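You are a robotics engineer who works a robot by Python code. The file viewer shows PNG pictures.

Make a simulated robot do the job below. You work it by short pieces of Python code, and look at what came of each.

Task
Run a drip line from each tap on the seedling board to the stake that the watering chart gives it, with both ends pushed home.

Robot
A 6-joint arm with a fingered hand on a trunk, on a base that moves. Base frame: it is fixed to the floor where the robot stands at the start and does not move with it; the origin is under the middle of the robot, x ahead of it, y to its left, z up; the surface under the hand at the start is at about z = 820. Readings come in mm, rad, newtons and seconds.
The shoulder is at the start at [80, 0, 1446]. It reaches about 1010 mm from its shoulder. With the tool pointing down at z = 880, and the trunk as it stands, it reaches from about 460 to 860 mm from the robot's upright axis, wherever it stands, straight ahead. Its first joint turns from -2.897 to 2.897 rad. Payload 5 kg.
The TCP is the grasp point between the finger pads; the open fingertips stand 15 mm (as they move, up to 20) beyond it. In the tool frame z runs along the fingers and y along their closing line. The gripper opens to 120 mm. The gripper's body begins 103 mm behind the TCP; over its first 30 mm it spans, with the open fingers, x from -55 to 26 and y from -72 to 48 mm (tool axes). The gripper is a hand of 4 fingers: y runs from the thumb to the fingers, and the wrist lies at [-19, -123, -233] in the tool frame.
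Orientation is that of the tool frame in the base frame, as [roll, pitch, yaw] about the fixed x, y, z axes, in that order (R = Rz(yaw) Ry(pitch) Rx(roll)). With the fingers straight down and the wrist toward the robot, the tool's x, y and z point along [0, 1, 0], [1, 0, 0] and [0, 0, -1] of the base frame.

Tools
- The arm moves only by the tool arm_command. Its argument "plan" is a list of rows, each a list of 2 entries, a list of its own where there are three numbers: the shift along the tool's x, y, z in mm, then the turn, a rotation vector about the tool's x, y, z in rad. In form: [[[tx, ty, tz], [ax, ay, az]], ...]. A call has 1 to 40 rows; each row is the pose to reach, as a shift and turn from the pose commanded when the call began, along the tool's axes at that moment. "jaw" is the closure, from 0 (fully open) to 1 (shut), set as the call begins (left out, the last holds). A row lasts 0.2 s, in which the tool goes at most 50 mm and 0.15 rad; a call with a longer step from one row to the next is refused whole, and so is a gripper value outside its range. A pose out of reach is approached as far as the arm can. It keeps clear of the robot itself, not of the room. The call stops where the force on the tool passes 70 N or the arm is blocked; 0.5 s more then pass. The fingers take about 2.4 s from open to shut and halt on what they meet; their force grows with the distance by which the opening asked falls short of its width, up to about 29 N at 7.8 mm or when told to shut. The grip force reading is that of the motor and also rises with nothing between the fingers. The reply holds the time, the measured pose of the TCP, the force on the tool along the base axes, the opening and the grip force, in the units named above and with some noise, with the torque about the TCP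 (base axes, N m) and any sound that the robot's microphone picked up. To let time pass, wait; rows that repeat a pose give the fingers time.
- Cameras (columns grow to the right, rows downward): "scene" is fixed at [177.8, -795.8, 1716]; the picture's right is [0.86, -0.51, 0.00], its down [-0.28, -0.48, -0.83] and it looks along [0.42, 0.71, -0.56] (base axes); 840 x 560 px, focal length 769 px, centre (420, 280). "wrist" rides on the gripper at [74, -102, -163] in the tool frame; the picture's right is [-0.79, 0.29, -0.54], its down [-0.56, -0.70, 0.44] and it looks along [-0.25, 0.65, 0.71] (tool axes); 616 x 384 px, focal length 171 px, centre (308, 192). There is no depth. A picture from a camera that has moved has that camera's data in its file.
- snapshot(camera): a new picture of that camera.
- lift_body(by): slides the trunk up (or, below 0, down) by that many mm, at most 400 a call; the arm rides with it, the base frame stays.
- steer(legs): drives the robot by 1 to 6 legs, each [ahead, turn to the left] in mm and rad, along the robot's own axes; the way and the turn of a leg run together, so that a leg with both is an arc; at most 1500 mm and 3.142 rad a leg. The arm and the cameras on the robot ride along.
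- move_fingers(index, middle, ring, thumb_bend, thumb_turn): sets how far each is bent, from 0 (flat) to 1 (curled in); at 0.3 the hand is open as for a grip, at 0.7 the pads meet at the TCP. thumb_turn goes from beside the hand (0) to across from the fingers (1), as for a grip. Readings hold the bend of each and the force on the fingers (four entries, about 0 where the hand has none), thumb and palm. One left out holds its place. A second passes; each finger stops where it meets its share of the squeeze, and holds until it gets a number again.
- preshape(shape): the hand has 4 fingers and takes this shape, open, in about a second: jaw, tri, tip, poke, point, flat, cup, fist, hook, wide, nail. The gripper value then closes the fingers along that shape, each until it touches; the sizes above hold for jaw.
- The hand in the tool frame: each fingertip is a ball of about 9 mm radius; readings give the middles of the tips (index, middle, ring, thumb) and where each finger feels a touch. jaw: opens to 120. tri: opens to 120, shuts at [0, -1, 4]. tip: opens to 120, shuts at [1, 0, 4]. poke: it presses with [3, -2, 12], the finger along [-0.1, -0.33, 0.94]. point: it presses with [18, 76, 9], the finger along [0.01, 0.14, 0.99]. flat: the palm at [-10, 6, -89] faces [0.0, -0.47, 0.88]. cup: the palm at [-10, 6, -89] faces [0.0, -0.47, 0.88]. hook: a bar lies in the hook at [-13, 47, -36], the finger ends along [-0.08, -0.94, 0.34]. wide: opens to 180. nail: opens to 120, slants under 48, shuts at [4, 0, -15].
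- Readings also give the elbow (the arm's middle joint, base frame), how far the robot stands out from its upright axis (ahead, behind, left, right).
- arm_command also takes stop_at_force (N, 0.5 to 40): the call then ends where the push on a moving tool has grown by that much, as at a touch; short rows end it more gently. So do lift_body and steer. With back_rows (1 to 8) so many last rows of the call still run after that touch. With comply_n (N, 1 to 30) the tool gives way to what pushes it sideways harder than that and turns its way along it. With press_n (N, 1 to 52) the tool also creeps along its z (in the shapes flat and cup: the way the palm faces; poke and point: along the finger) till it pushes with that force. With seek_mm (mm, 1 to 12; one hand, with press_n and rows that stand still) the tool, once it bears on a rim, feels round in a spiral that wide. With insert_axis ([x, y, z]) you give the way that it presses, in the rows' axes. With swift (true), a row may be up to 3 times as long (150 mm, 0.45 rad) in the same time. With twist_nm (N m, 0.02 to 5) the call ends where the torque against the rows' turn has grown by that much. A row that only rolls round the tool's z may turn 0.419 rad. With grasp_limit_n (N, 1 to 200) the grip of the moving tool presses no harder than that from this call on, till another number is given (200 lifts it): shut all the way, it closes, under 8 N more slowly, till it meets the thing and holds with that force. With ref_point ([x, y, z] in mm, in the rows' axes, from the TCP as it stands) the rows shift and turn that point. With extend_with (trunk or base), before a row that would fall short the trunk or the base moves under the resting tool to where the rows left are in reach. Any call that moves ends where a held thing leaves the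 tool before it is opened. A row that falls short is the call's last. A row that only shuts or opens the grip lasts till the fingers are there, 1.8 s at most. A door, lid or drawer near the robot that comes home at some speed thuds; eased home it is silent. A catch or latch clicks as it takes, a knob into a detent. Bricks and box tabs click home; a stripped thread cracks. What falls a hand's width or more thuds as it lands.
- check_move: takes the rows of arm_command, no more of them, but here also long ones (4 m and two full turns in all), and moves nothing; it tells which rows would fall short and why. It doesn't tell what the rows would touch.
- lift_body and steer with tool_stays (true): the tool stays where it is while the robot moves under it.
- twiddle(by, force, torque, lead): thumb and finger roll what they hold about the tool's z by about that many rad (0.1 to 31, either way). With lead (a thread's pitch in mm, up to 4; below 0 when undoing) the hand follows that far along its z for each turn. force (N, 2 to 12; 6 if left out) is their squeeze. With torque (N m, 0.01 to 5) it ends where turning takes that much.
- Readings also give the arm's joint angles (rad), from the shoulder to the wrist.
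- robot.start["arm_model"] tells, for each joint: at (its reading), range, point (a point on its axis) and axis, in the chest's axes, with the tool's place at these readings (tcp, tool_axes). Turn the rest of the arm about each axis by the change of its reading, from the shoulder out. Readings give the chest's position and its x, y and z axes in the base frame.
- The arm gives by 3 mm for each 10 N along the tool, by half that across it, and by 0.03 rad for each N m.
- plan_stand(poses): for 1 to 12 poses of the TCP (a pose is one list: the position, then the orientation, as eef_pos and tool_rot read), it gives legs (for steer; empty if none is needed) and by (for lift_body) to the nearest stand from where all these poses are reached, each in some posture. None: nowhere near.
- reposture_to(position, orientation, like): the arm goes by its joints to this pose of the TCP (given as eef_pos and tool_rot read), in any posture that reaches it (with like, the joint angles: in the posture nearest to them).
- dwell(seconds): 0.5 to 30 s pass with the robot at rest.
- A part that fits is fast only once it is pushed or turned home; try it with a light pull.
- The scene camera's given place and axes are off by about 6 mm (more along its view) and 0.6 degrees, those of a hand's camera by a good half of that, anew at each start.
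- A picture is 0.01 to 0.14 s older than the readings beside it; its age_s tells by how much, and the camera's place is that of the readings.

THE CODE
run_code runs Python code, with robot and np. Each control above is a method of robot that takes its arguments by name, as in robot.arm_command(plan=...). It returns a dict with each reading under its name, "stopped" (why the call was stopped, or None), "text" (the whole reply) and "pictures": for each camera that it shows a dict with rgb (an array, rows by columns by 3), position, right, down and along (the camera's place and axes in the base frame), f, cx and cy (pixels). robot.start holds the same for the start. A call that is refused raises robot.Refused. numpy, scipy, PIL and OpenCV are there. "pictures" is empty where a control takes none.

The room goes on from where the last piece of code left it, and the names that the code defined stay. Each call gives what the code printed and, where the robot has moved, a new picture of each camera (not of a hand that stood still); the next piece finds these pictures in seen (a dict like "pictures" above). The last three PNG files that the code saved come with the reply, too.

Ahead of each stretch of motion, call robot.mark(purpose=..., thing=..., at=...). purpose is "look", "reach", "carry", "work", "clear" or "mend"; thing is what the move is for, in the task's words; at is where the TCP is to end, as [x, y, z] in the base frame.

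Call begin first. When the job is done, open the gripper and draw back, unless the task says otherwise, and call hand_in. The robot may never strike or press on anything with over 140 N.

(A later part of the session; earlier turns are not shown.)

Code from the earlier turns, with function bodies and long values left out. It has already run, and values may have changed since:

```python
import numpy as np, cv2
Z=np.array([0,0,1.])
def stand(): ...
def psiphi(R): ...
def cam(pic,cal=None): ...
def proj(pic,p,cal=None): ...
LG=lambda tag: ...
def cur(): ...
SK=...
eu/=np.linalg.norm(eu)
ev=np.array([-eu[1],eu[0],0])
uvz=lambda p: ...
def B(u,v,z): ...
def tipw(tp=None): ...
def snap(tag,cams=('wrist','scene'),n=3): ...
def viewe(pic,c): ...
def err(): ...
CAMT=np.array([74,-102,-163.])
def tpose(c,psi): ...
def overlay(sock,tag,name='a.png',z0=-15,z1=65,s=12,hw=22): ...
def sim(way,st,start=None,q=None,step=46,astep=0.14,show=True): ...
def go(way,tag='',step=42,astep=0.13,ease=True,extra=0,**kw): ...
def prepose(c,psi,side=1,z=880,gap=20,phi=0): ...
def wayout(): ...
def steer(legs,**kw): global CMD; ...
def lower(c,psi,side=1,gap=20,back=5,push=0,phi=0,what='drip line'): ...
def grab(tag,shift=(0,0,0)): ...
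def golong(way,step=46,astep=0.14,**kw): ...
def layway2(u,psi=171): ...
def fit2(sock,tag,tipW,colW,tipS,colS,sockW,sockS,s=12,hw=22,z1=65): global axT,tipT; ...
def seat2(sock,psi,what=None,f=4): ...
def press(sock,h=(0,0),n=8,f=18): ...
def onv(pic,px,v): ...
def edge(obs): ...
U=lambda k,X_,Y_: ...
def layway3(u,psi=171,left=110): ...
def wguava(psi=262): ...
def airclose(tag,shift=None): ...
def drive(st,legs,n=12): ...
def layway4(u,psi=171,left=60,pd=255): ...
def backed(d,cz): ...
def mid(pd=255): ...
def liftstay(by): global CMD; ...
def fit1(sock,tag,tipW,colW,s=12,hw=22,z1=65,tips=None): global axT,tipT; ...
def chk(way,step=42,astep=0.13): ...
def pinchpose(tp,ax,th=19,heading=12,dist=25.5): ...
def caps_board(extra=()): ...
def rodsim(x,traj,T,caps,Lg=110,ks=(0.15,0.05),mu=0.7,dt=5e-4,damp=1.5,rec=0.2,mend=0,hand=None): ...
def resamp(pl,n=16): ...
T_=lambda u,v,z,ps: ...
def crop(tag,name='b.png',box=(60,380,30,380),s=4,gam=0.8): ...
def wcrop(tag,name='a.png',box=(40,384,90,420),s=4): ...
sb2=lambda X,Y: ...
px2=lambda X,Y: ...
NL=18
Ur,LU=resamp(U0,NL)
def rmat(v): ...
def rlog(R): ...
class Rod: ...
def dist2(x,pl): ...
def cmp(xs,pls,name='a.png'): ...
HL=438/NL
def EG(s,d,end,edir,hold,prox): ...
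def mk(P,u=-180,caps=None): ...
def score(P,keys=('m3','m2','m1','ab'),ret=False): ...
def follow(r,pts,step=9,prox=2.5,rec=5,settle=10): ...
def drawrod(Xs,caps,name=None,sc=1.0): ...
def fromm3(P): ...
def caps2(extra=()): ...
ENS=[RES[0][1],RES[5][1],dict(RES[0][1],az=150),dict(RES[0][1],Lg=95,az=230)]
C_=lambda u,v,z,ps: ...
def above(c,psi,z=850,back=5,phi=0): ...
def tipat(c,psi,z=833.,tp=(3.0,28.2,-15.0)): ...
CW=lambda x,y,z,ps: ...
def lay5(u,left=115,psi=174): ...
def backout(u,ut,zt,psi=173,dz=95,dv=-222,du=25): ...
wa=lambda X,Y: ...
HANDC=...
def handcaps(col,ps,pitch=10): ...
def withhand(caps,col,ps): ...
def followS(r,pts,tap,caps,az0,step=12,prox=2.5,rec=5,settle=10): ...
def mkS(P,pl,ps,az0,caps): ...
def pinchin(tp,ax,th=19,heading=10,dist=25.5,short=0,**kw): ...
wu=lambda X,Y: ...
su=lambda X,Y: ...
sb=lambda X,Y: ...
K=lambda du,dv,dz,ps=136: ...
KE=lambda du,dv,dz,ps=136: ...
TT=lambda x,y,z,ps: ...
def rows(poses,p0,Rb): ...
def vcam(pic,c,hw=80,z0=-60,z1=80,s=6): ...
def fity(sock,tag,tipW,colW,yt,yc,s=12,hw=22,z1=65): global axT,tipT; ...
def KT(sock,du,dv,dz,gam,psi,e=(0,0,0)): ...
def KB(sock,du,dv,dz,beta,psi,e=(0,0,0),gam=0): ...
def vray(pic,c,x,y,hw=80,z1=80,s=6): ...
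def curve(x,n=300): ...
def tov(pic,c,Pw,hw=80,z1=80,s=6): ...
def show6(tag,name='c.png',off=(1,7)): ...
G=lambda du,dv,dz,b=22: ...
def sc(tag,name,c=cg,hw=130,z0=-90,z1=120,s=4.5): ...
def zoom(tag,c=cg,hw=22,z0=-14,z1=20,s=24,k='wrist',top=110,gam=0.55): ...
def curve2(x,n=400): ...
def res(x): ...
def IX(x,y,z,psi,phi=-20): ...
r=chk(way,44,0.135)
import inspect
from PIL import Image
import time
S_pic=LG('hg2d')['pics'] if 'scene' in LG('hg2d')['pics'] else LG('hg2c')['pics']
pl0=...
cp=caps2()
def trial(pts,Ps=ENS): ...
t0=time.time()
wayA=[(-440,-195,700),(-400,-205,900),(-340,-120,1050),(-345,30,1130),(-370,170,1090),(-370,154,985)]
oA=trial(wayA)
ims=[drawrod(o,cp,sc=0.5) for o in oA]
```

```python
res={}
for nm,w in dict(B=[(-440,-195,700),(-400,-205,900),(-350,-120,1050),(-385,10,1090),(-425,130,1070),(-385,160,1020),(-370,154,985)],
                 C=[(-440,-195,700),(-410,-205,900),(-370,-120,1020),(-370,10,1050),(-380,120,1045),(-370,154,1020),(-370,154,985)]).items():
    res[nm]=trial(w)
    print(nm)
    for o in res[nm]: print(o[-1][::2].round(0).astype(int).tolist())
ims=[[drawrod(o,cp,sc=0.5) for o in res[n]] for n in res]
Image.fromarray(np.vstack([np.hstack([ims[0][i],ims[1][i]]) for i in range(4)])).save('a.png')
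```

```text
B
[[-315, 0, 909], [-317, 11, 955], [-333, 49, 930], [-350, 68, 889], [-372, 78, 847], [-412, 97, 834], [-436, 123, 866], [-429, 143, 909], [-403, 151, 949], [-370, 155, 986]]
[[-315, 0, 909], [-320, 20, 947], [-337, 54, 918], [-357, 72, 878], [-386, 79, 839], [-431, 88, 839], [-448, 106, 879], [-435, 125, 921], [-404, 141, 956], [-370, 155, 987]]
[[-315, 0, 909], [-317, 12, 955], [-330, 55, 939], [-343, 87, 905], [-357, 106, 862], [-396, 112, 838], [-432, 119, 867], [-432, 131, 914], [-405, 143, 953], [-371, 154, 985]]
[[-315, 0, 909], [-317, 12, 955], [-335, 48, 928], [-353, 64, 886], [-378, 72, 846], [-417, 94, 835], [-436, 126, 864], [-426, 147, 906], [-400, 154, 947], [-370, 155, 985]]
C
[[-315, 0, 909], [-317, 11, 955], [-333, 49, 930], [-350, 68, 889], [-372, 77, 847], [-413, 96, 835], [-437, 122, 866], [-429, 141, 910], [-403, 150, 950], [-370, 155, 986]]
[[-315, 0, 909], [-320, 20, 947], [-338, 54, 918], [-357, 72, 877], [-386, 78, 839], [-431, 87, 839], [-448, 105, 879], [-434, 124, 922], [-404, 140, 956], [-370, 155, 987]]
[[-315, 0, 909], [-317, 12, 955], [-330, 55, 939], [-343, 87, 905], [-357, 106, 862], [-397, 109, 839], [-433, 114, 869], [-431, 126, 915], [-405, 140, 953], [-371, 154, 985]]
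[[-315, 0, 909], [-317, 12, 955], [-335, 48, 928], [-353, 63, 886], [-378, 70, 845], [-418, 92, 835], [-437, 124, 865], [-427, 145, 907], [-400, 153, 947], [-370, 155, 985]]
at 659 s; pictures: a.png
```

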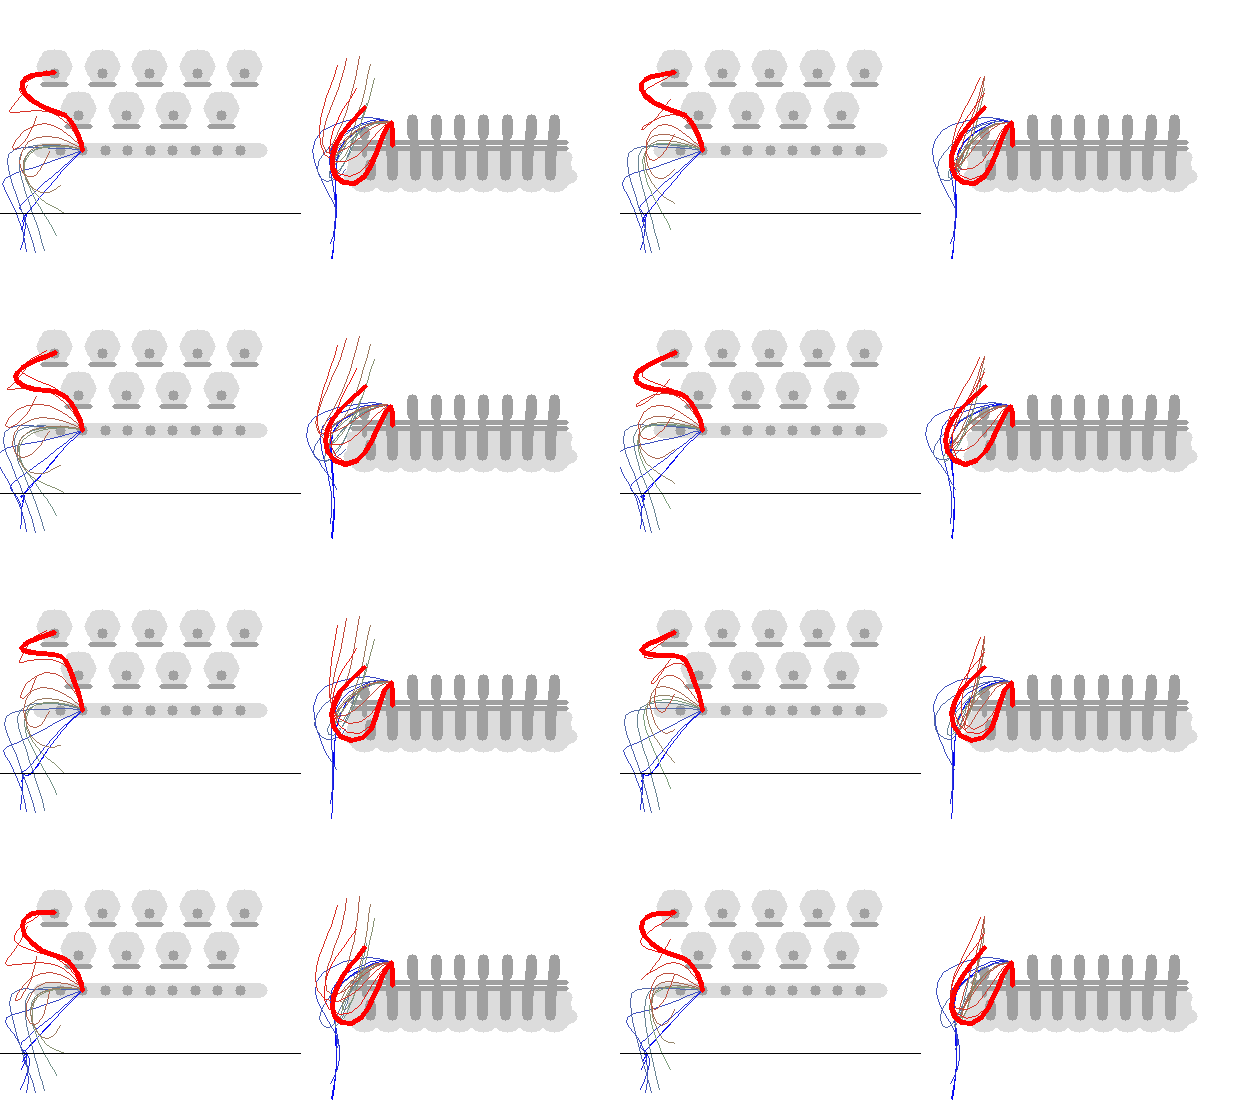

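```python
p0,Rc=cur()
def mkway(psi=163):
    return [(p0-45*ev+12*Z,Rc),C_(-425,-208,800,180),C_(-402,-205,910,178),C_(-362,-120,1042,172),C_(-382,10,1082,psi+3),C_(-398,118,1062,psi),tpose(SK['coffee']+[0,0,34],psi),tpose(SK['coffee']+[0,0,16],psi)]
way=mkway()
t=sim(way,stand(),step=42,astep=0.13);chk(way)
print(psiphi(way[-1][1]), np.round(way[-1][1],2).tolist())
for p,R in way:
    print('tcp',uvz(p).round(0),'cam',uvz(p+R@CAMT).round(0),'wrist',uvz(p+R@np.array([-19,-123,-233.])).round(0))
print(HANDC if len(str(HANDC))<1500 else len(HANDC))
```

```text
rows 20 margin 0.53 maxjump 0.20 elbow z 816 wrist z 765 end q [-0.63, 0.93, 0.0, 0.93, -0.67, -0.56, -0.58]
   clearance 52 [-330.  -81. 1058.]
every row is in reach
fingertips at the last pose, as now bent (base frame): [[604.0, 948.0, 982.0], [554.0, 942.0, 1013.0], [551.0, 937.0, 1037.0], [592.0, 923.0, 982.0]]
(np.float64(163.0), np.float64(-70.49069136966426)) [[-0.28, 0.29, 0.92], [0.25, 0.94, -0.22], [-0.93, 0.17, -0.33]]
tcp [-433. -173.  678.] cam [-350. -361.  663.] wrist [-334. -398.  774.]
tcp [-425. -191.  782.] cam [-353. -382.  750.] wrist [-318. -421.  856.]
tcp [-401. -188.  892.] cam [-336. -381.  860.] wrist [-303. -422.  966.]
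tcp [-360. -103. 1024.] cam [-314. -302.  992.] wrist [-286. -346. 1098.]
tcp [-378.   26. 1064.] cam [-354. -176. 1032.] wrist [-330. -223. 1138.]
tcp [-393.  134. 1044.] cam [-380.  -69. 1012.] wrist [-358. -117. 1118.]
tcp [-365.  170. 1001.] cam [-352.  -34.  970.] wrist [-331.  -81. 1076.]
tcp [-365.  170.  983.] cam [-352.  -34.  952.] wrist [-331.  -81. 1058.]
[((4, 10, -15), (4, 45, -18), 9), ((4, 45, -18), (4, 70, -60), 10), ((-14, 45, -35), (-14, 70, -70), 10), ((-36, 45, -40), (-36, 70, -75), 10), ((-14, -5, -56), (-14, 45, -35), 10), ((-36, -8, -65), (-36, 45, -40), 10), ((3, -15, -16), (3, -45, -18), 9), ((3, -45, -18), (-3, -50, -100), 13), ((-15, 45, -100), (-15, -60, -160), 38), ((-19, -60, -160), (-19, -123, -233), 42)]
at 659 s; pictures: scene, wrist
```

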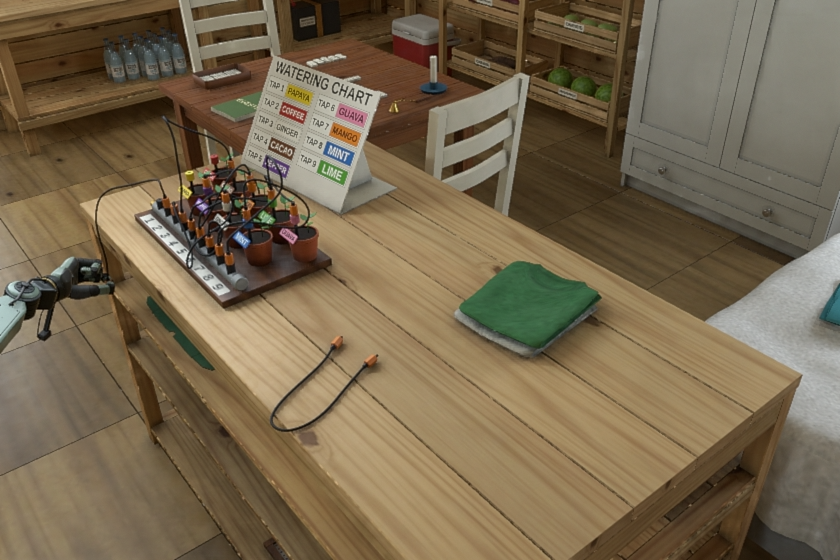

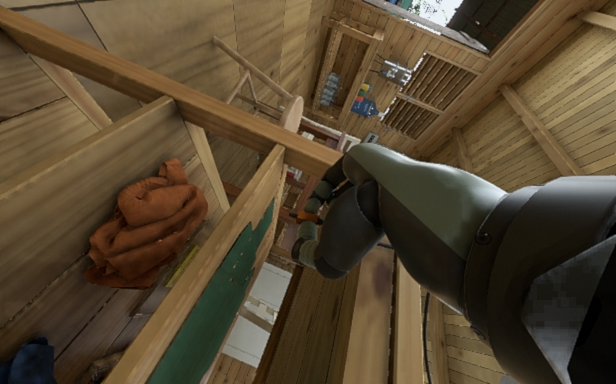

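```python
robot.mark(purpose='carry',thing='free end of drip line 2 to the coffee stake',at=[float(v) for v in way[-1][0]])
go(way,tag='abcf',step=36,jaw=1,grasp_limit_n=200)
snap('cf1');overlay('coffee','cf1')
Image.fromarray(vcam(LG('cf1')['pics']['scene'],B(-360,70,930),hw=150,z0=-130,z1=190,s=3)).save('b.png')
print(tipw()-SK['coffee'])
```

```text
rows 23 margin 0.53 maxjump 0.17 elbow z 816 wrist z 767 end q [-0.63, 0.93, 0.0, 0.93, -0.67, -0.56, -0.58]
t 663.7 pos [614.6 932.8 980.7] psi,phi 163.3 -70.8 F [0.4, -0.6, 0.8] T [0.01, -0.02, 0.02] w 5.6 gf 29.3 ff [26.2, 0.0, 0.1, 0.1, 26.6, 0.0] stopped None
  tips [5.3, 11.3, -13.1] [3.1, -15.0, -17.9] q [-0.621, 0.927, 0.0, 0.925, -0.663, -0.557, -0.588] chest z 1211.9
  | touch: [[4.8, 5.6, -12.7], -, -, [3.3, -8.1, -16.2]]
  | joints allow a turn about the tool's z of: [0.175, -0.873]
  err [ 1.3 -1.7 -2.5] [-0.2 -0.3 -0.3]
[ 1.8 -1.2 12.2]
at 664 s; pictures: scene, wrist, a.png, b.png
```

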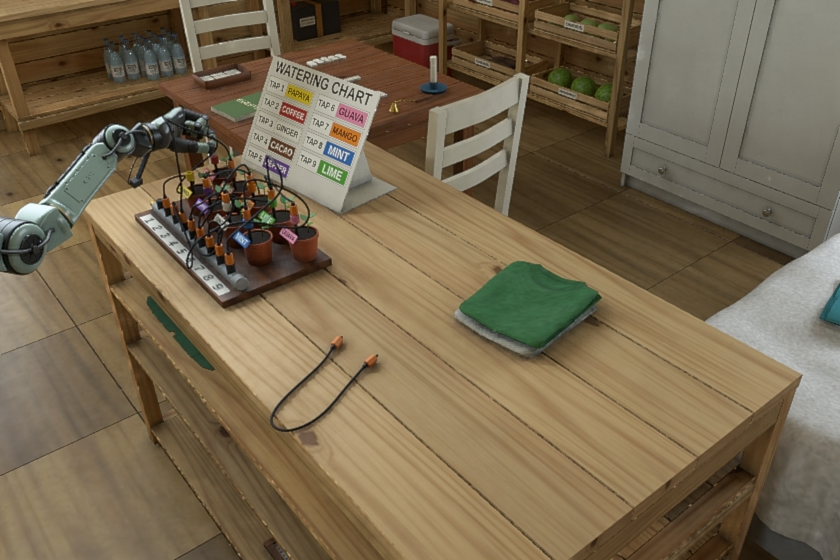

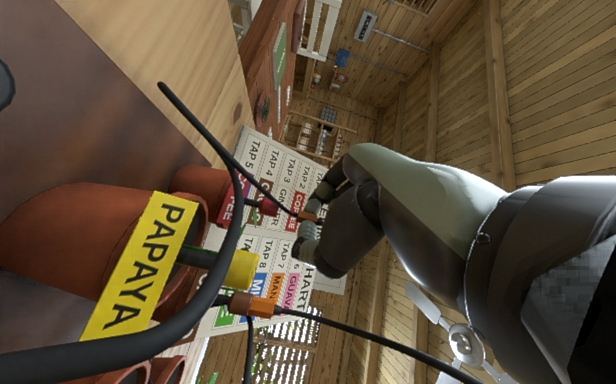

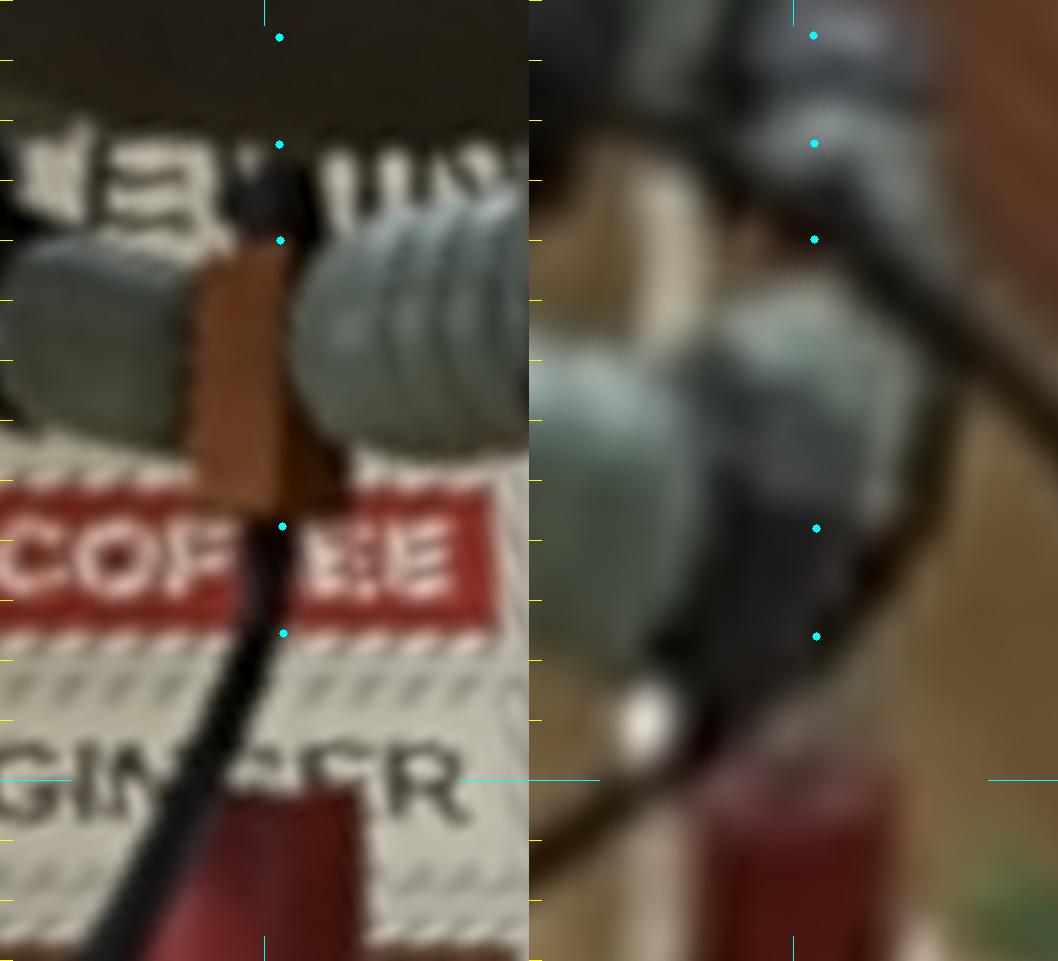

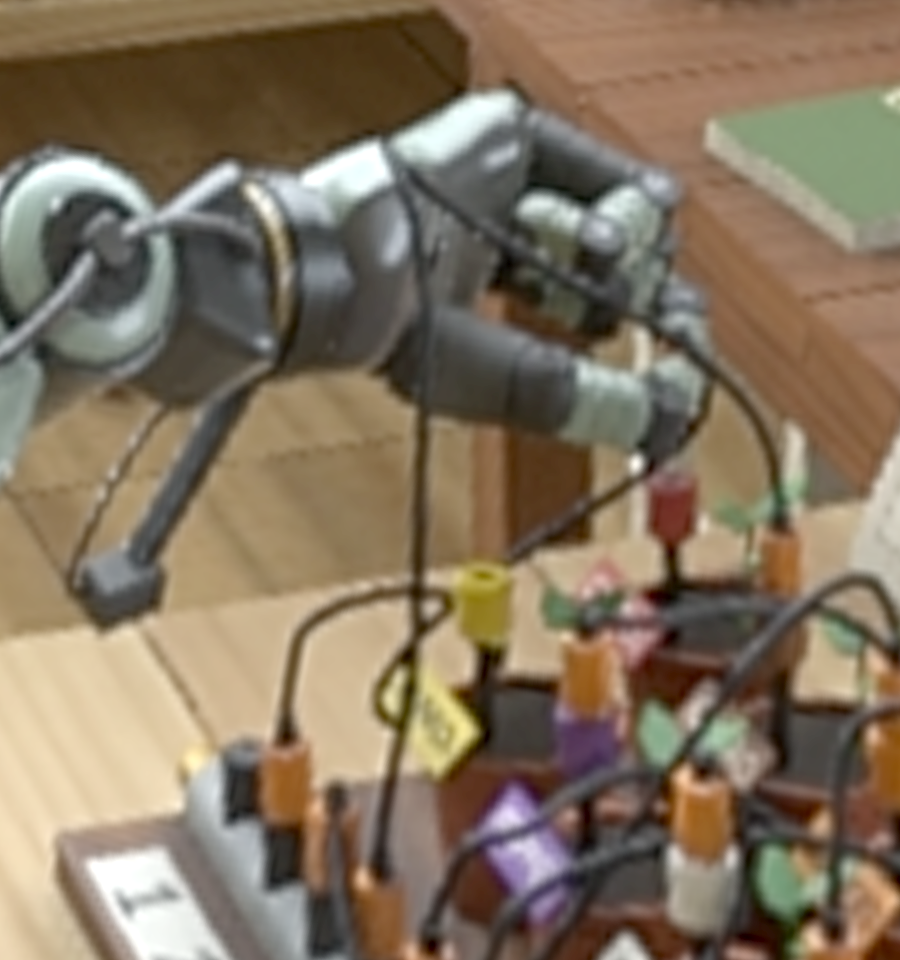

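```python
Pc=LG('cf1')['pics']
cS=SK['coffee']
def big(pic,c,hw=50,z0=-50,z1=60,s=9):
    im=np.ascontiguousarray(vcam(pic,c,hw,z0,z1,s))
    for x in range(-hw,hw+1,10):
        for z in range(z0,z1+1,10): cv2.circle(im,(int((x+hw)*s),int((z1-z)*s)),2 if (x or z) else 4,(0,255,255),-1)
    return im
Image.fromarray(big(Pc['wrist'],cS)).save('a.png');Image.fromarray(big(Pc['scene'],cS)).save('b.png')
for k in Pc: e,d=viewe(Pc[k],cS);print(k,'e uv',np.round([e@eu,e@ev],2),'d',np.round([d@eu,d@ev,d[2]],2),uvz(cam(Pc[k])[0]))
```

```text
wrist e uv [1.  0.1] d [-0.1  1.   0. ] [-346.2  -37.1  949.3]
scene e uv [0.4 0.9] d [-0.9  0.4  0. ] [1284.8 -509.2 1718.4]
at 664 s; pictures: a.png, b.png
```

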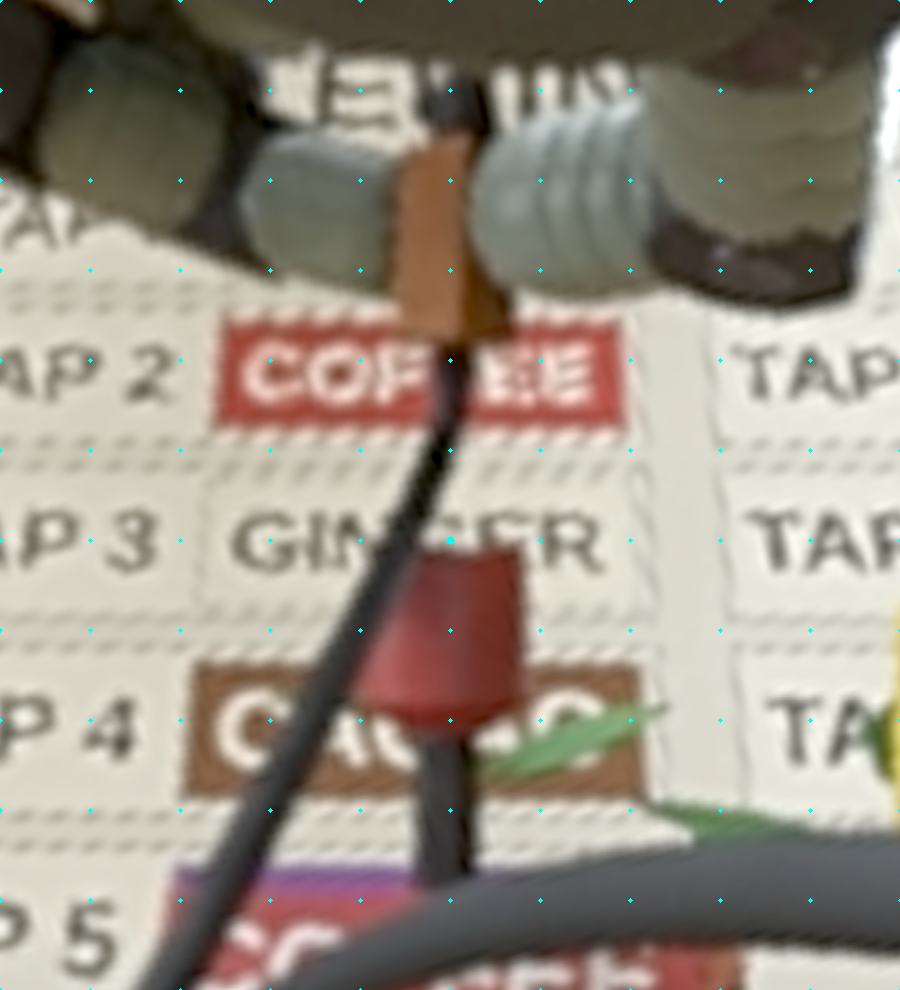

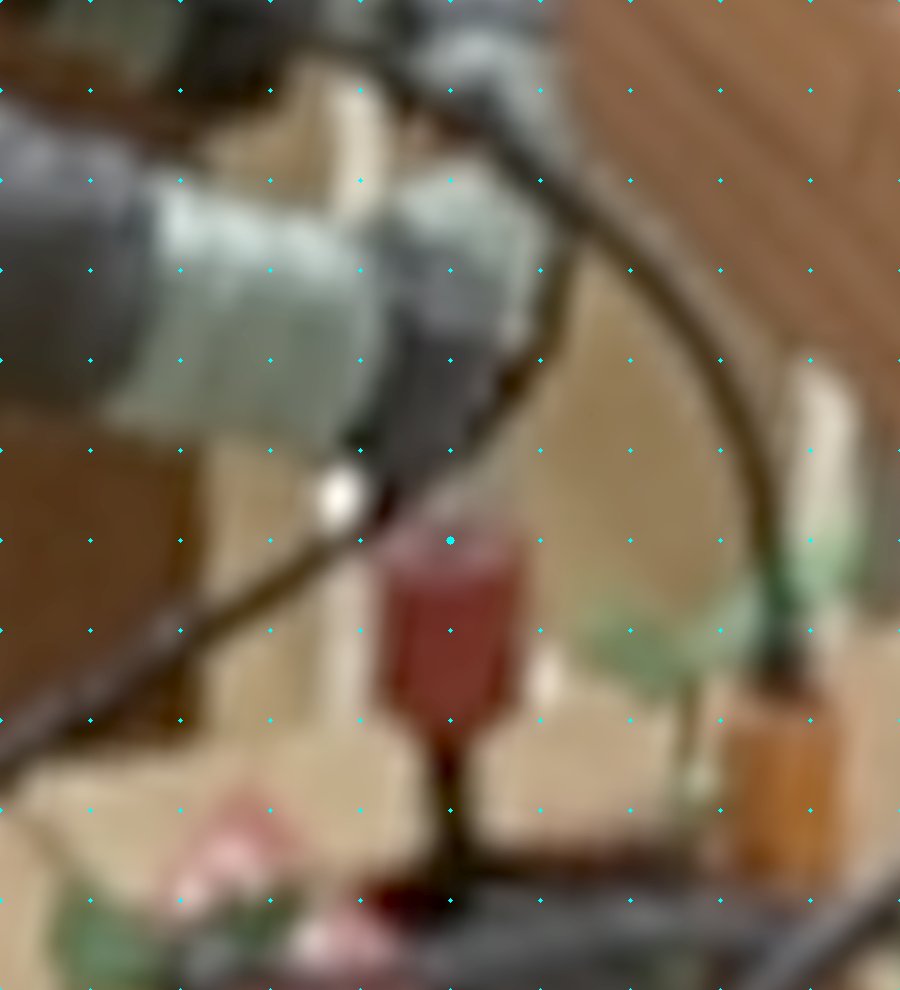

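```python
fit1('coffee','cf1',(268,620),(272,160))
psi=164;e=err()*0.8
robot.mark(purpose='carry',thing='free end of drip line 2 to the coffee stake, cable led past the stake',at=[float(v) for v in KB('coffee',0,0,2.5,0,psi,e)[0]])
go([KB('coffee',-11,3,12,0,psi,e),KB('coffee',-17,4,7,0,psi,e),KB('coffee',-17,4,2.5,0,psi,e)],step=8,astep=0.05,stop_at_force=3)
snap('cf2');Pc=LG('cf2')['pics']
Image.fromarray(np.hstack([big(Pc['wrist'],cS,40,-40,50,7),big(Pc['scene'],cS,40,-40,50,7)])).save('a.png')
print(tipw()-SK['coffee'])
```

```text
tip off [ 1.5  0.  13.4] lean 1.7 tipT [25.7 -4.8 -9.1] pitch 20.6 side -8.1
rows 5 margin 0.78 maxjump 0.04 elbow z 1004 wrist z 1053 end q [-0.64, 0.98, 0.0, 0.81, -0.69, -0.53, -0.55]
t 665.4 pos [615.2 950.5 969.7] psi,phi 164.1 -69.9 F [-1.0, 0.9, 0.3] T [-0.02, 0.02, 0.01] w 5.6 gf 29.3 ff [26.8, 0.0, 0.0, 0.0, 26.3, 0.0] stopped None
  tips [5.3, 11.3, -13.1] [3.1, -15.0, -17.9] q [-0.634, 0.979, 0.0, 0.806, -0.696, -0.524, -0.548] chest z 1211.9
  | touch: [[3.9, 5.3, -12.7], -, -, [5.0, -7.6, -16.3]]
  | joints allow a turn about the tool's z of: [0.175, -0.698]
  err [ 0.8 -1.7 -1.5] [-0.  -0.3 -0.1]
[ 1.4 16.8  3.1]
at 665 s; pictures: scene, wrist, a.png
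```

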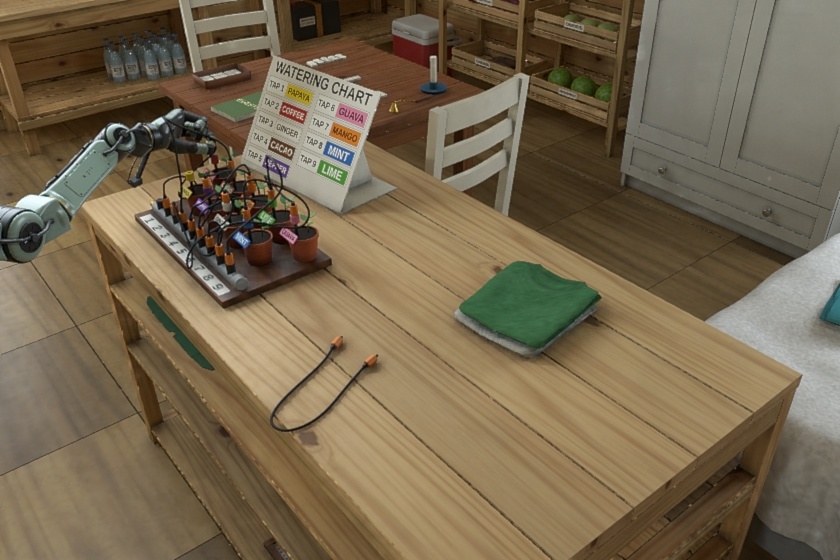

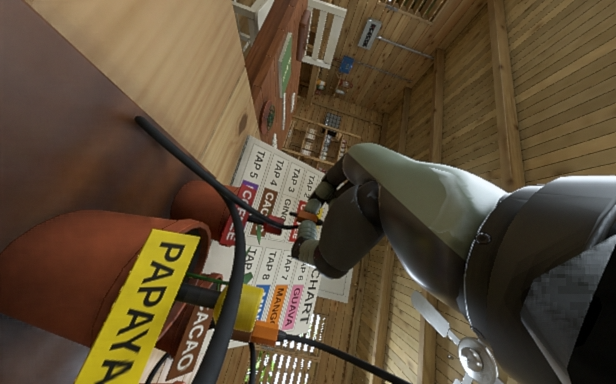

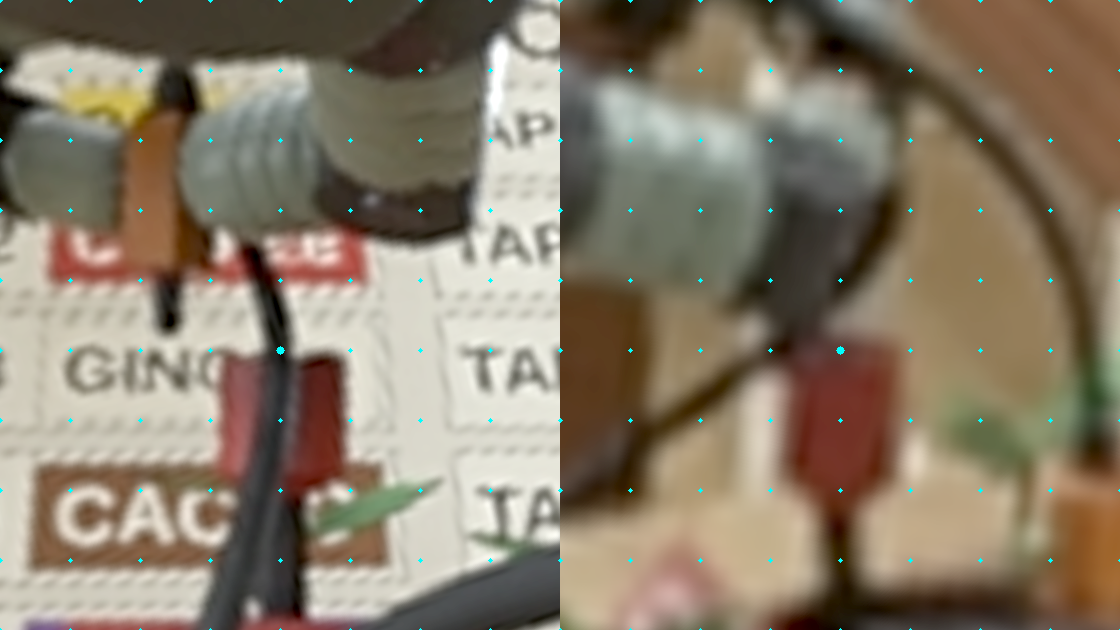

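```python
e=err()*0.9
go([KB('coffee',-6,1,3,0,psi,e),KB('coffee',8,-1,3,0,psi,e),KB('coffee',17,-3,2,0,psi,e),KB('coffee',17,-3,0,0,psi,e)],step=8,astep=0.05,stop_at_force=3)
snap('cf3');Pc=LG('cf3')['pics']
Image.fromarray(np.hstack([big(Pc['wrist'],cS,40,-40,50,7),big(Pc['scene'],cS,40,-40,50,7)])).save('a.png')
print(tipw()-SK['coffee'])
```

```text
rows 6 margin 0.80 maxjump 0.04 elbow z 984 wrist z 1050 end q [-0.6, 0.88, 0.0, 0.99, -0.56, -0.58, -0.7]
t 667.4 pos [614.  915.8 964.6] psi,phi 164.0 -69.8 F [-1.5, 0.7, 0.0] T [-0.02, 0.04, 0.04] w 5.5 gf 29.1 ff [26.7, 0.0, 0.0, 0.1, 26.4, 0.0] stopped None
  tips [5.3, 11.3, -13.1] [3.1, -15.0, -17.9] q [-0.599, 0.883, 0.0, 0.99, -0.557, -0.574, -0.702] chest z 1211.9
  | touch: [[4.7, 5.7, -13.2], -, -, [5.0, -8.0, -15.9]]
  | joints allow a turn about the tool's z of: [0.175, -1.047]
  err [ 1.5 -2.2 -3.2] [ 0.  -0.2 -0. ]
[  0.6 -18.8  -1.9]
at 667 s; pictures: scene, wrist, a.png
```

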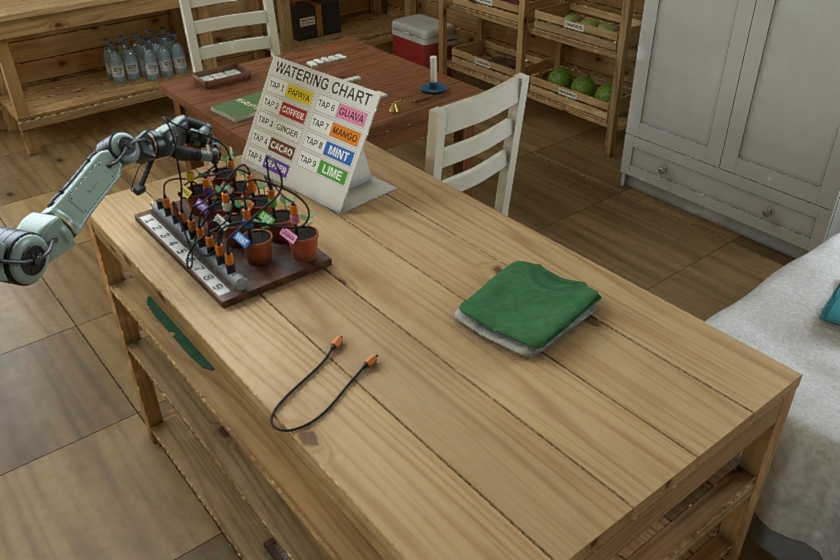

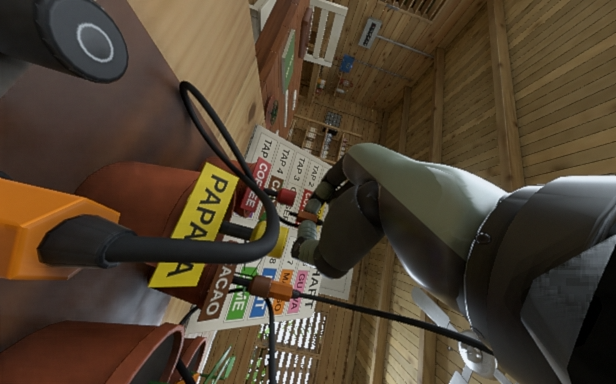

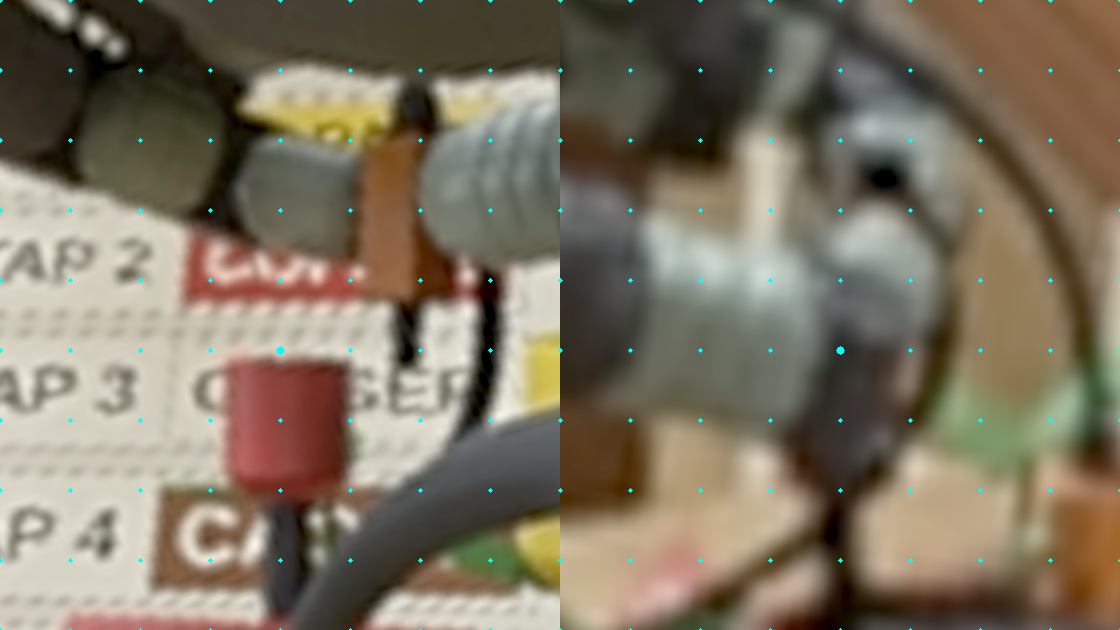

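```python
e=err()*0.8
go([KB('coffee',14,-2,2.5,0,psi,e),KB('coffee',0.8,0,3,0,psi,e)],step=7,astep=0.05,stop_at_force=3)
snap('cf4');Pc=LG('cf4')['pics']
Image.fromarray(np.hstack([big(Pc['wrist'],cS,40,-40,50,7),big(Pc['scene'],cS,40,-40,50,7)])).save('b.png')
overlay('coffee','cf4')
print(tipw()-SK['coffee'])
```

```text
rows 4 margin 0.88 maxjump 0.03 elbow z 986 wrist z 1052 end q [-0.62, 0.93, 0.0, 0.92, -0.61, -0.57, -0.64]
t 668.7 pos [613.3 934.1 969.1] psi,phi 164.0 -69.8 F [0.1, 0.6, -1.5] T [-0.05, -0.02, 0.0] w 5.5 gf 28.8 ff [26.8, 0.1, 0.0, 0.0, 26.5, 0.0] stopped None
  tips [5.3, 11.3, -13.1] [3.1, -15.0, -17.9] q [-0.618, 0.927, 0.0, 0.913, -0.616, -0.559, -0.637] chest z 1211.9
  | touch: [[3.8, 6.2, -13.2], -, -, [4.9, -7.6, -16.0]]
  | joints allow a turn about the tool's z of: [0.175, -0.873]
  err [ 0.9 -1.3 -2.7] [ 0.  -0.2 -0.1]
[-1.  -0.3  3.3]
at 669 s; pictures: scene, wrist, b.png, a.png
```

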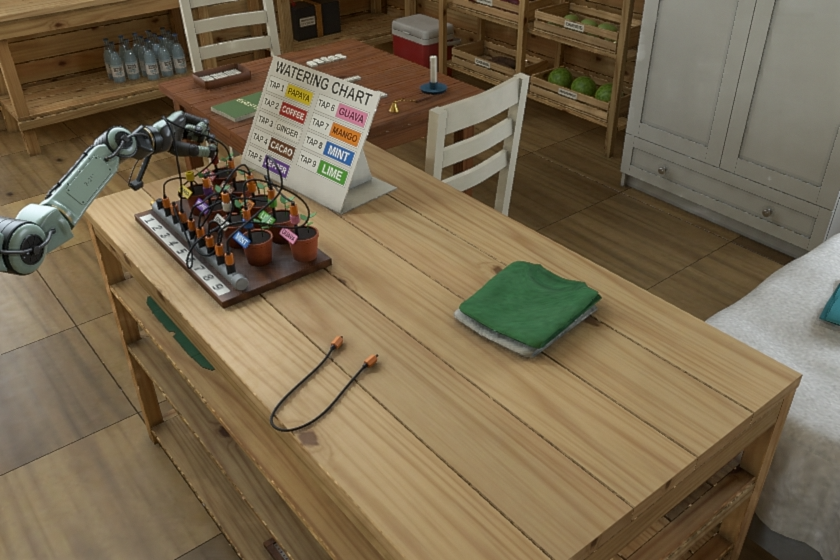

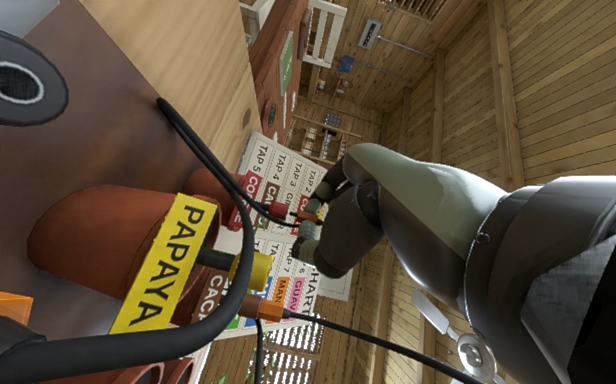

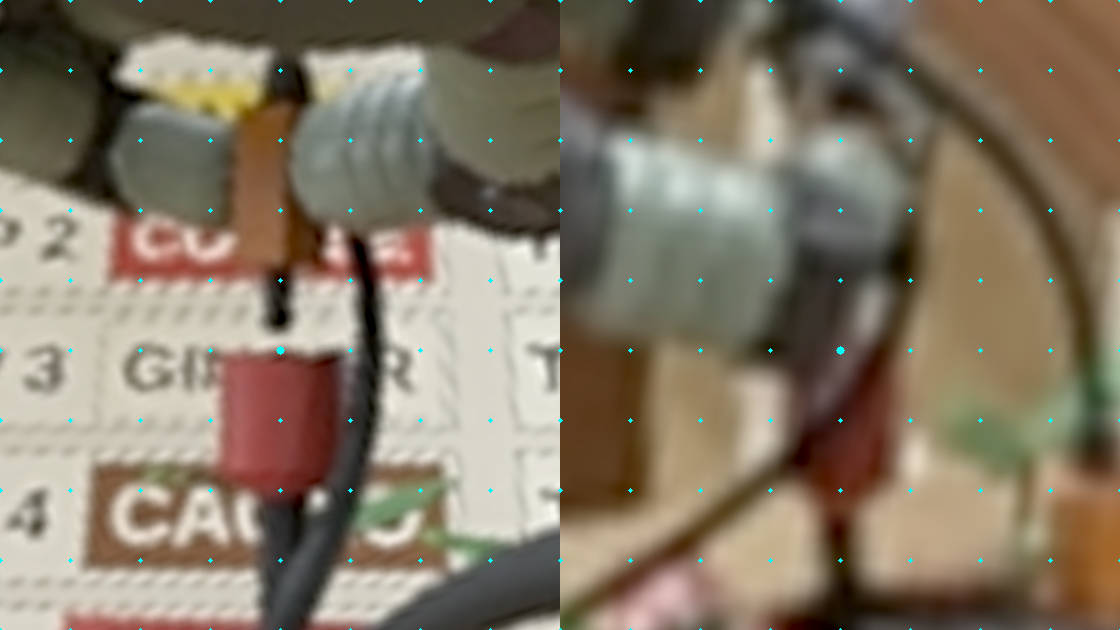

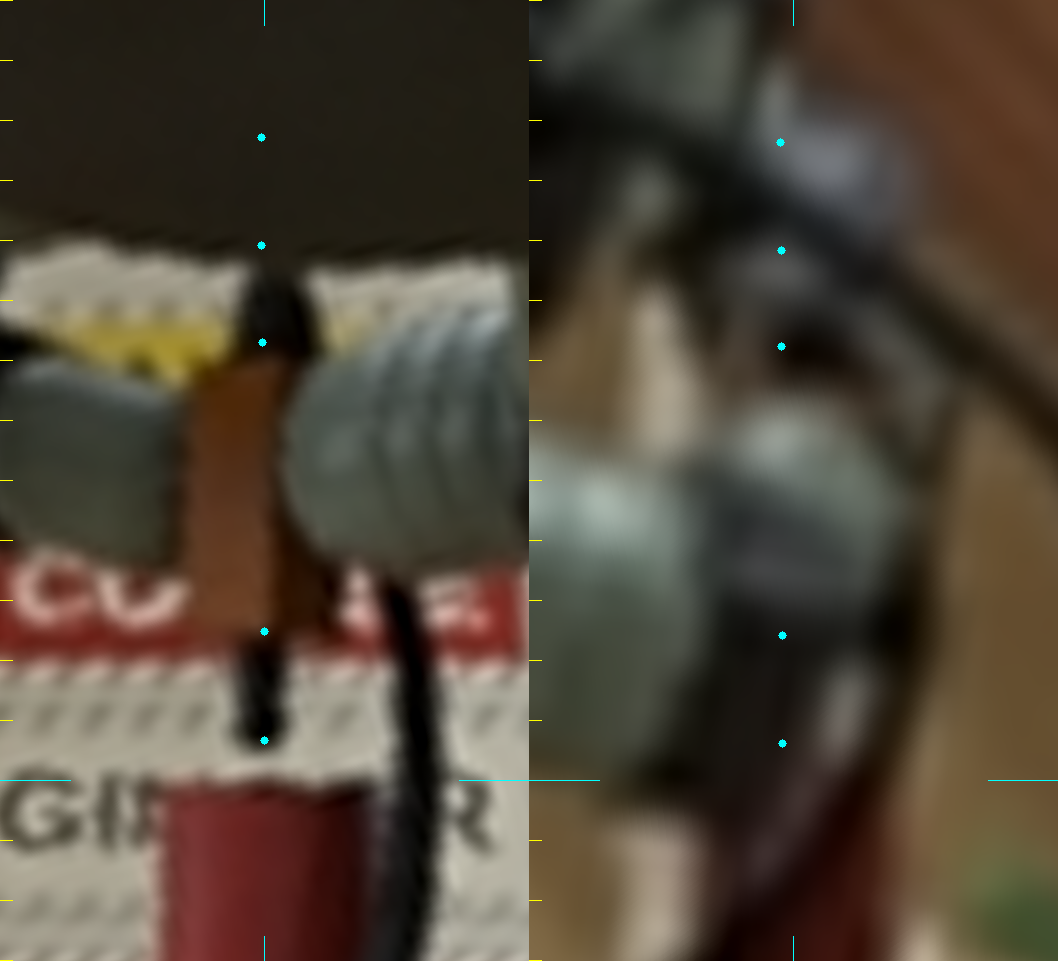

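```python
fit1('coffee','cf4',(259,746),(276,268))
d=seat2('coffee',psi,'drip line 2 into the coffee stake')
snap('cf5');overlay('coffee','cf5')
```

```text
tip off [-1.7 -0.   2.8] lean 3.5 tipT [26.4 -4.8 -9.5] pitch 16.9 side -7.6
rows 6 margin 0.84 maxjump 0.06 elbow z 993 wrist z 1029 end q [-0.63, 0.91, 0.0, 0.88, -0.77, -0.5, -0.53]
t 670.4 pos [614.9 932.6 963.9] psi,phi 164.3 -73.3 F [-0.9, 0.7, 0.7] T [0.03, 0.01, 0.0] w 5.6 gf 29.1 ff [28.8, 0.1, 0.0, 0.0, 28.7, 0.0] stopped stopped in row 6: the force on the tool changed by as much as was asked; the commanded pose now lies on the row's line, as far along as the tool got
  tips [5.3, 11.3, -13.1] [3.5, -14.6, -18.9] q [-0.623, 0.915, 0.0, 0.89, -0.716, -0.513, -0.59] chest z 1211.8
  | touch: [[4.0, 5.5, -14.3], -, -, [3.6, -7.0, -17.8]]
  | joints allow a turn about the tool's z of: [0.0, -0.873]
  | stopped in row 6: the force on the tool changed by as much as was asked; the commanded pose now lies on the row's line, as far along as the tool got
tip rel [ 1.4 -1.9 -3.5] axis [-0.0, -0.01, -1.0]
at 670 s; pictures: scene, wrist, a.png
```

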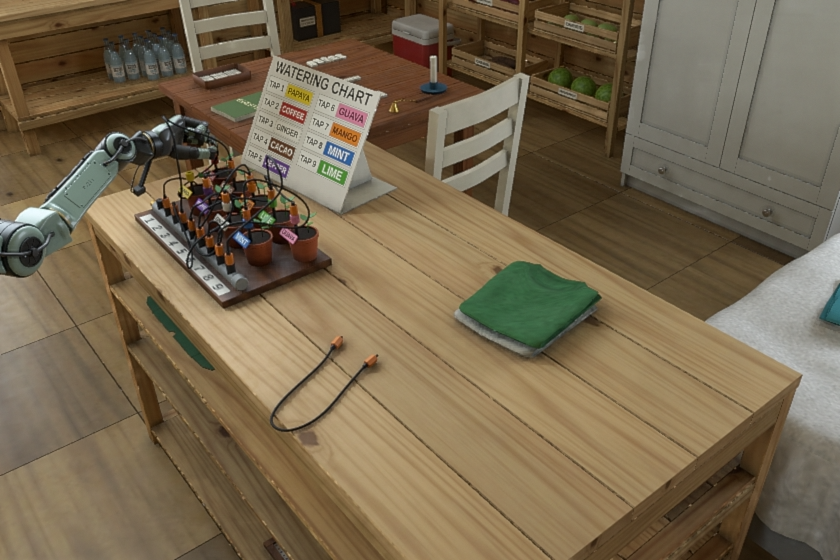

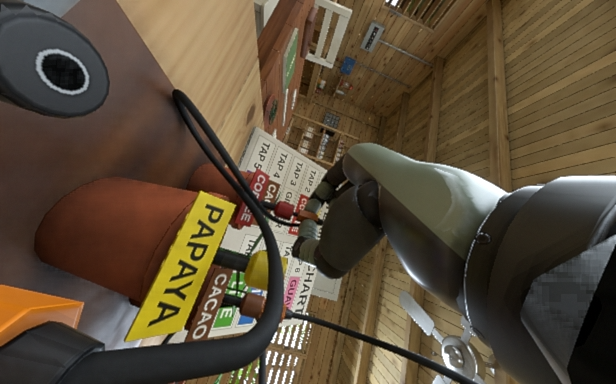

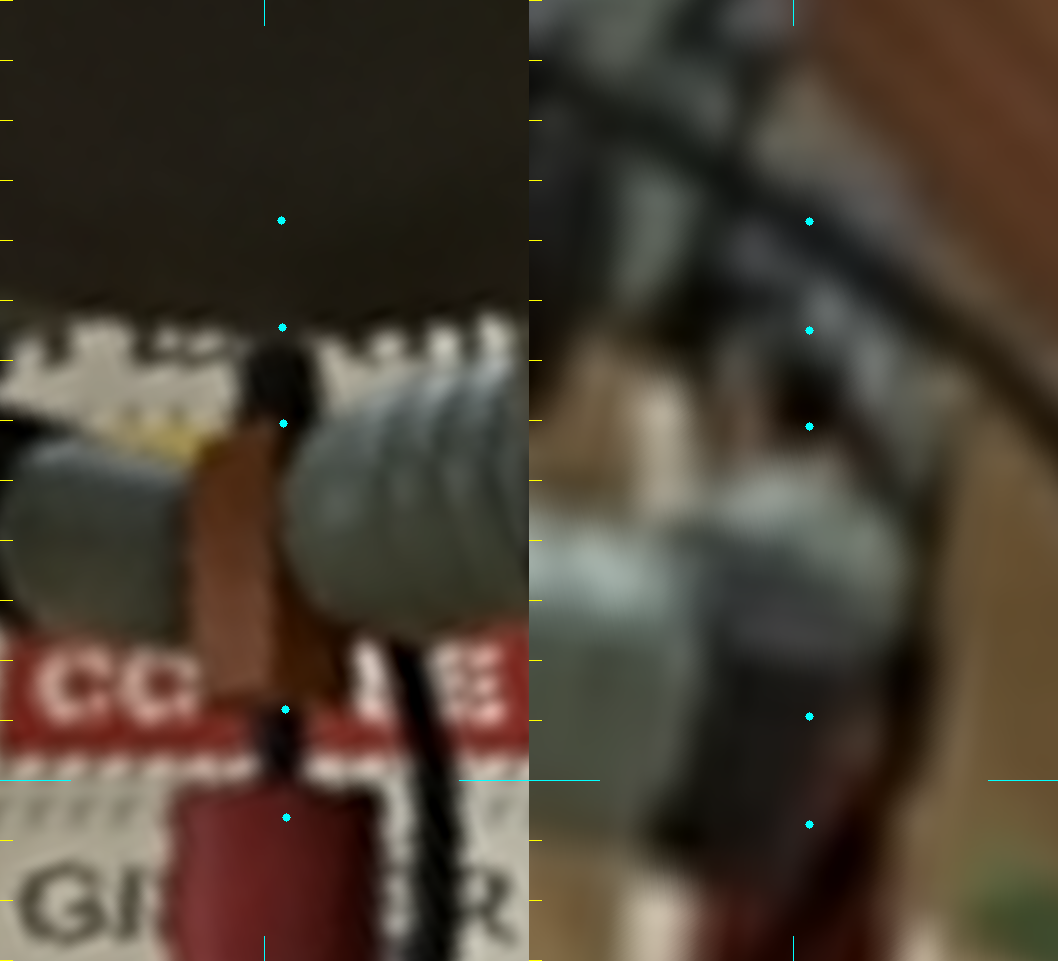

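```python
ok=press('coffee',(0,0),n=8,f=20)
snap('cf6');overlay('coffee','cf6')
```

```text
rows 8 margin 0.86 maxjump 0.00 elbow z 994 wrist z 1035 end q [-0.62, 0.91, 0.0, 0.89, -0.72, -0.52, -0.59]
t 672.5 pos [614.7 933.8 956.3] psi,phi 164.1 -73.6 F [-0.4, -0.2, 18.1] T [0.2, 0.27, 0.0] w 5.5 gf 29.5 ff [27.4, 0.0, 0.1, 0.1, 29.6, 0.0] stopped None
  tips [4.8, 12.4, -13.6] [1.3, -13.0, -19.7] q [-0.627, 0.918, 0.0, 0.846, -0.799, -0.478, -0.492] chest z 1211.1
  | mean force: [-0.35, 0.94, 13.02]
  | touch: [[4.4, 5.2, -13.5], -, -, [2.6, -6.7, -17.6]]
  | joints allow a turn about the tool's z of: [0.0, -0.873]
  | heard: snap
tip rel [  1.4  -0.3 -11.2] SNAP
at 672 s; pictures: scene, wrist, a.png
```

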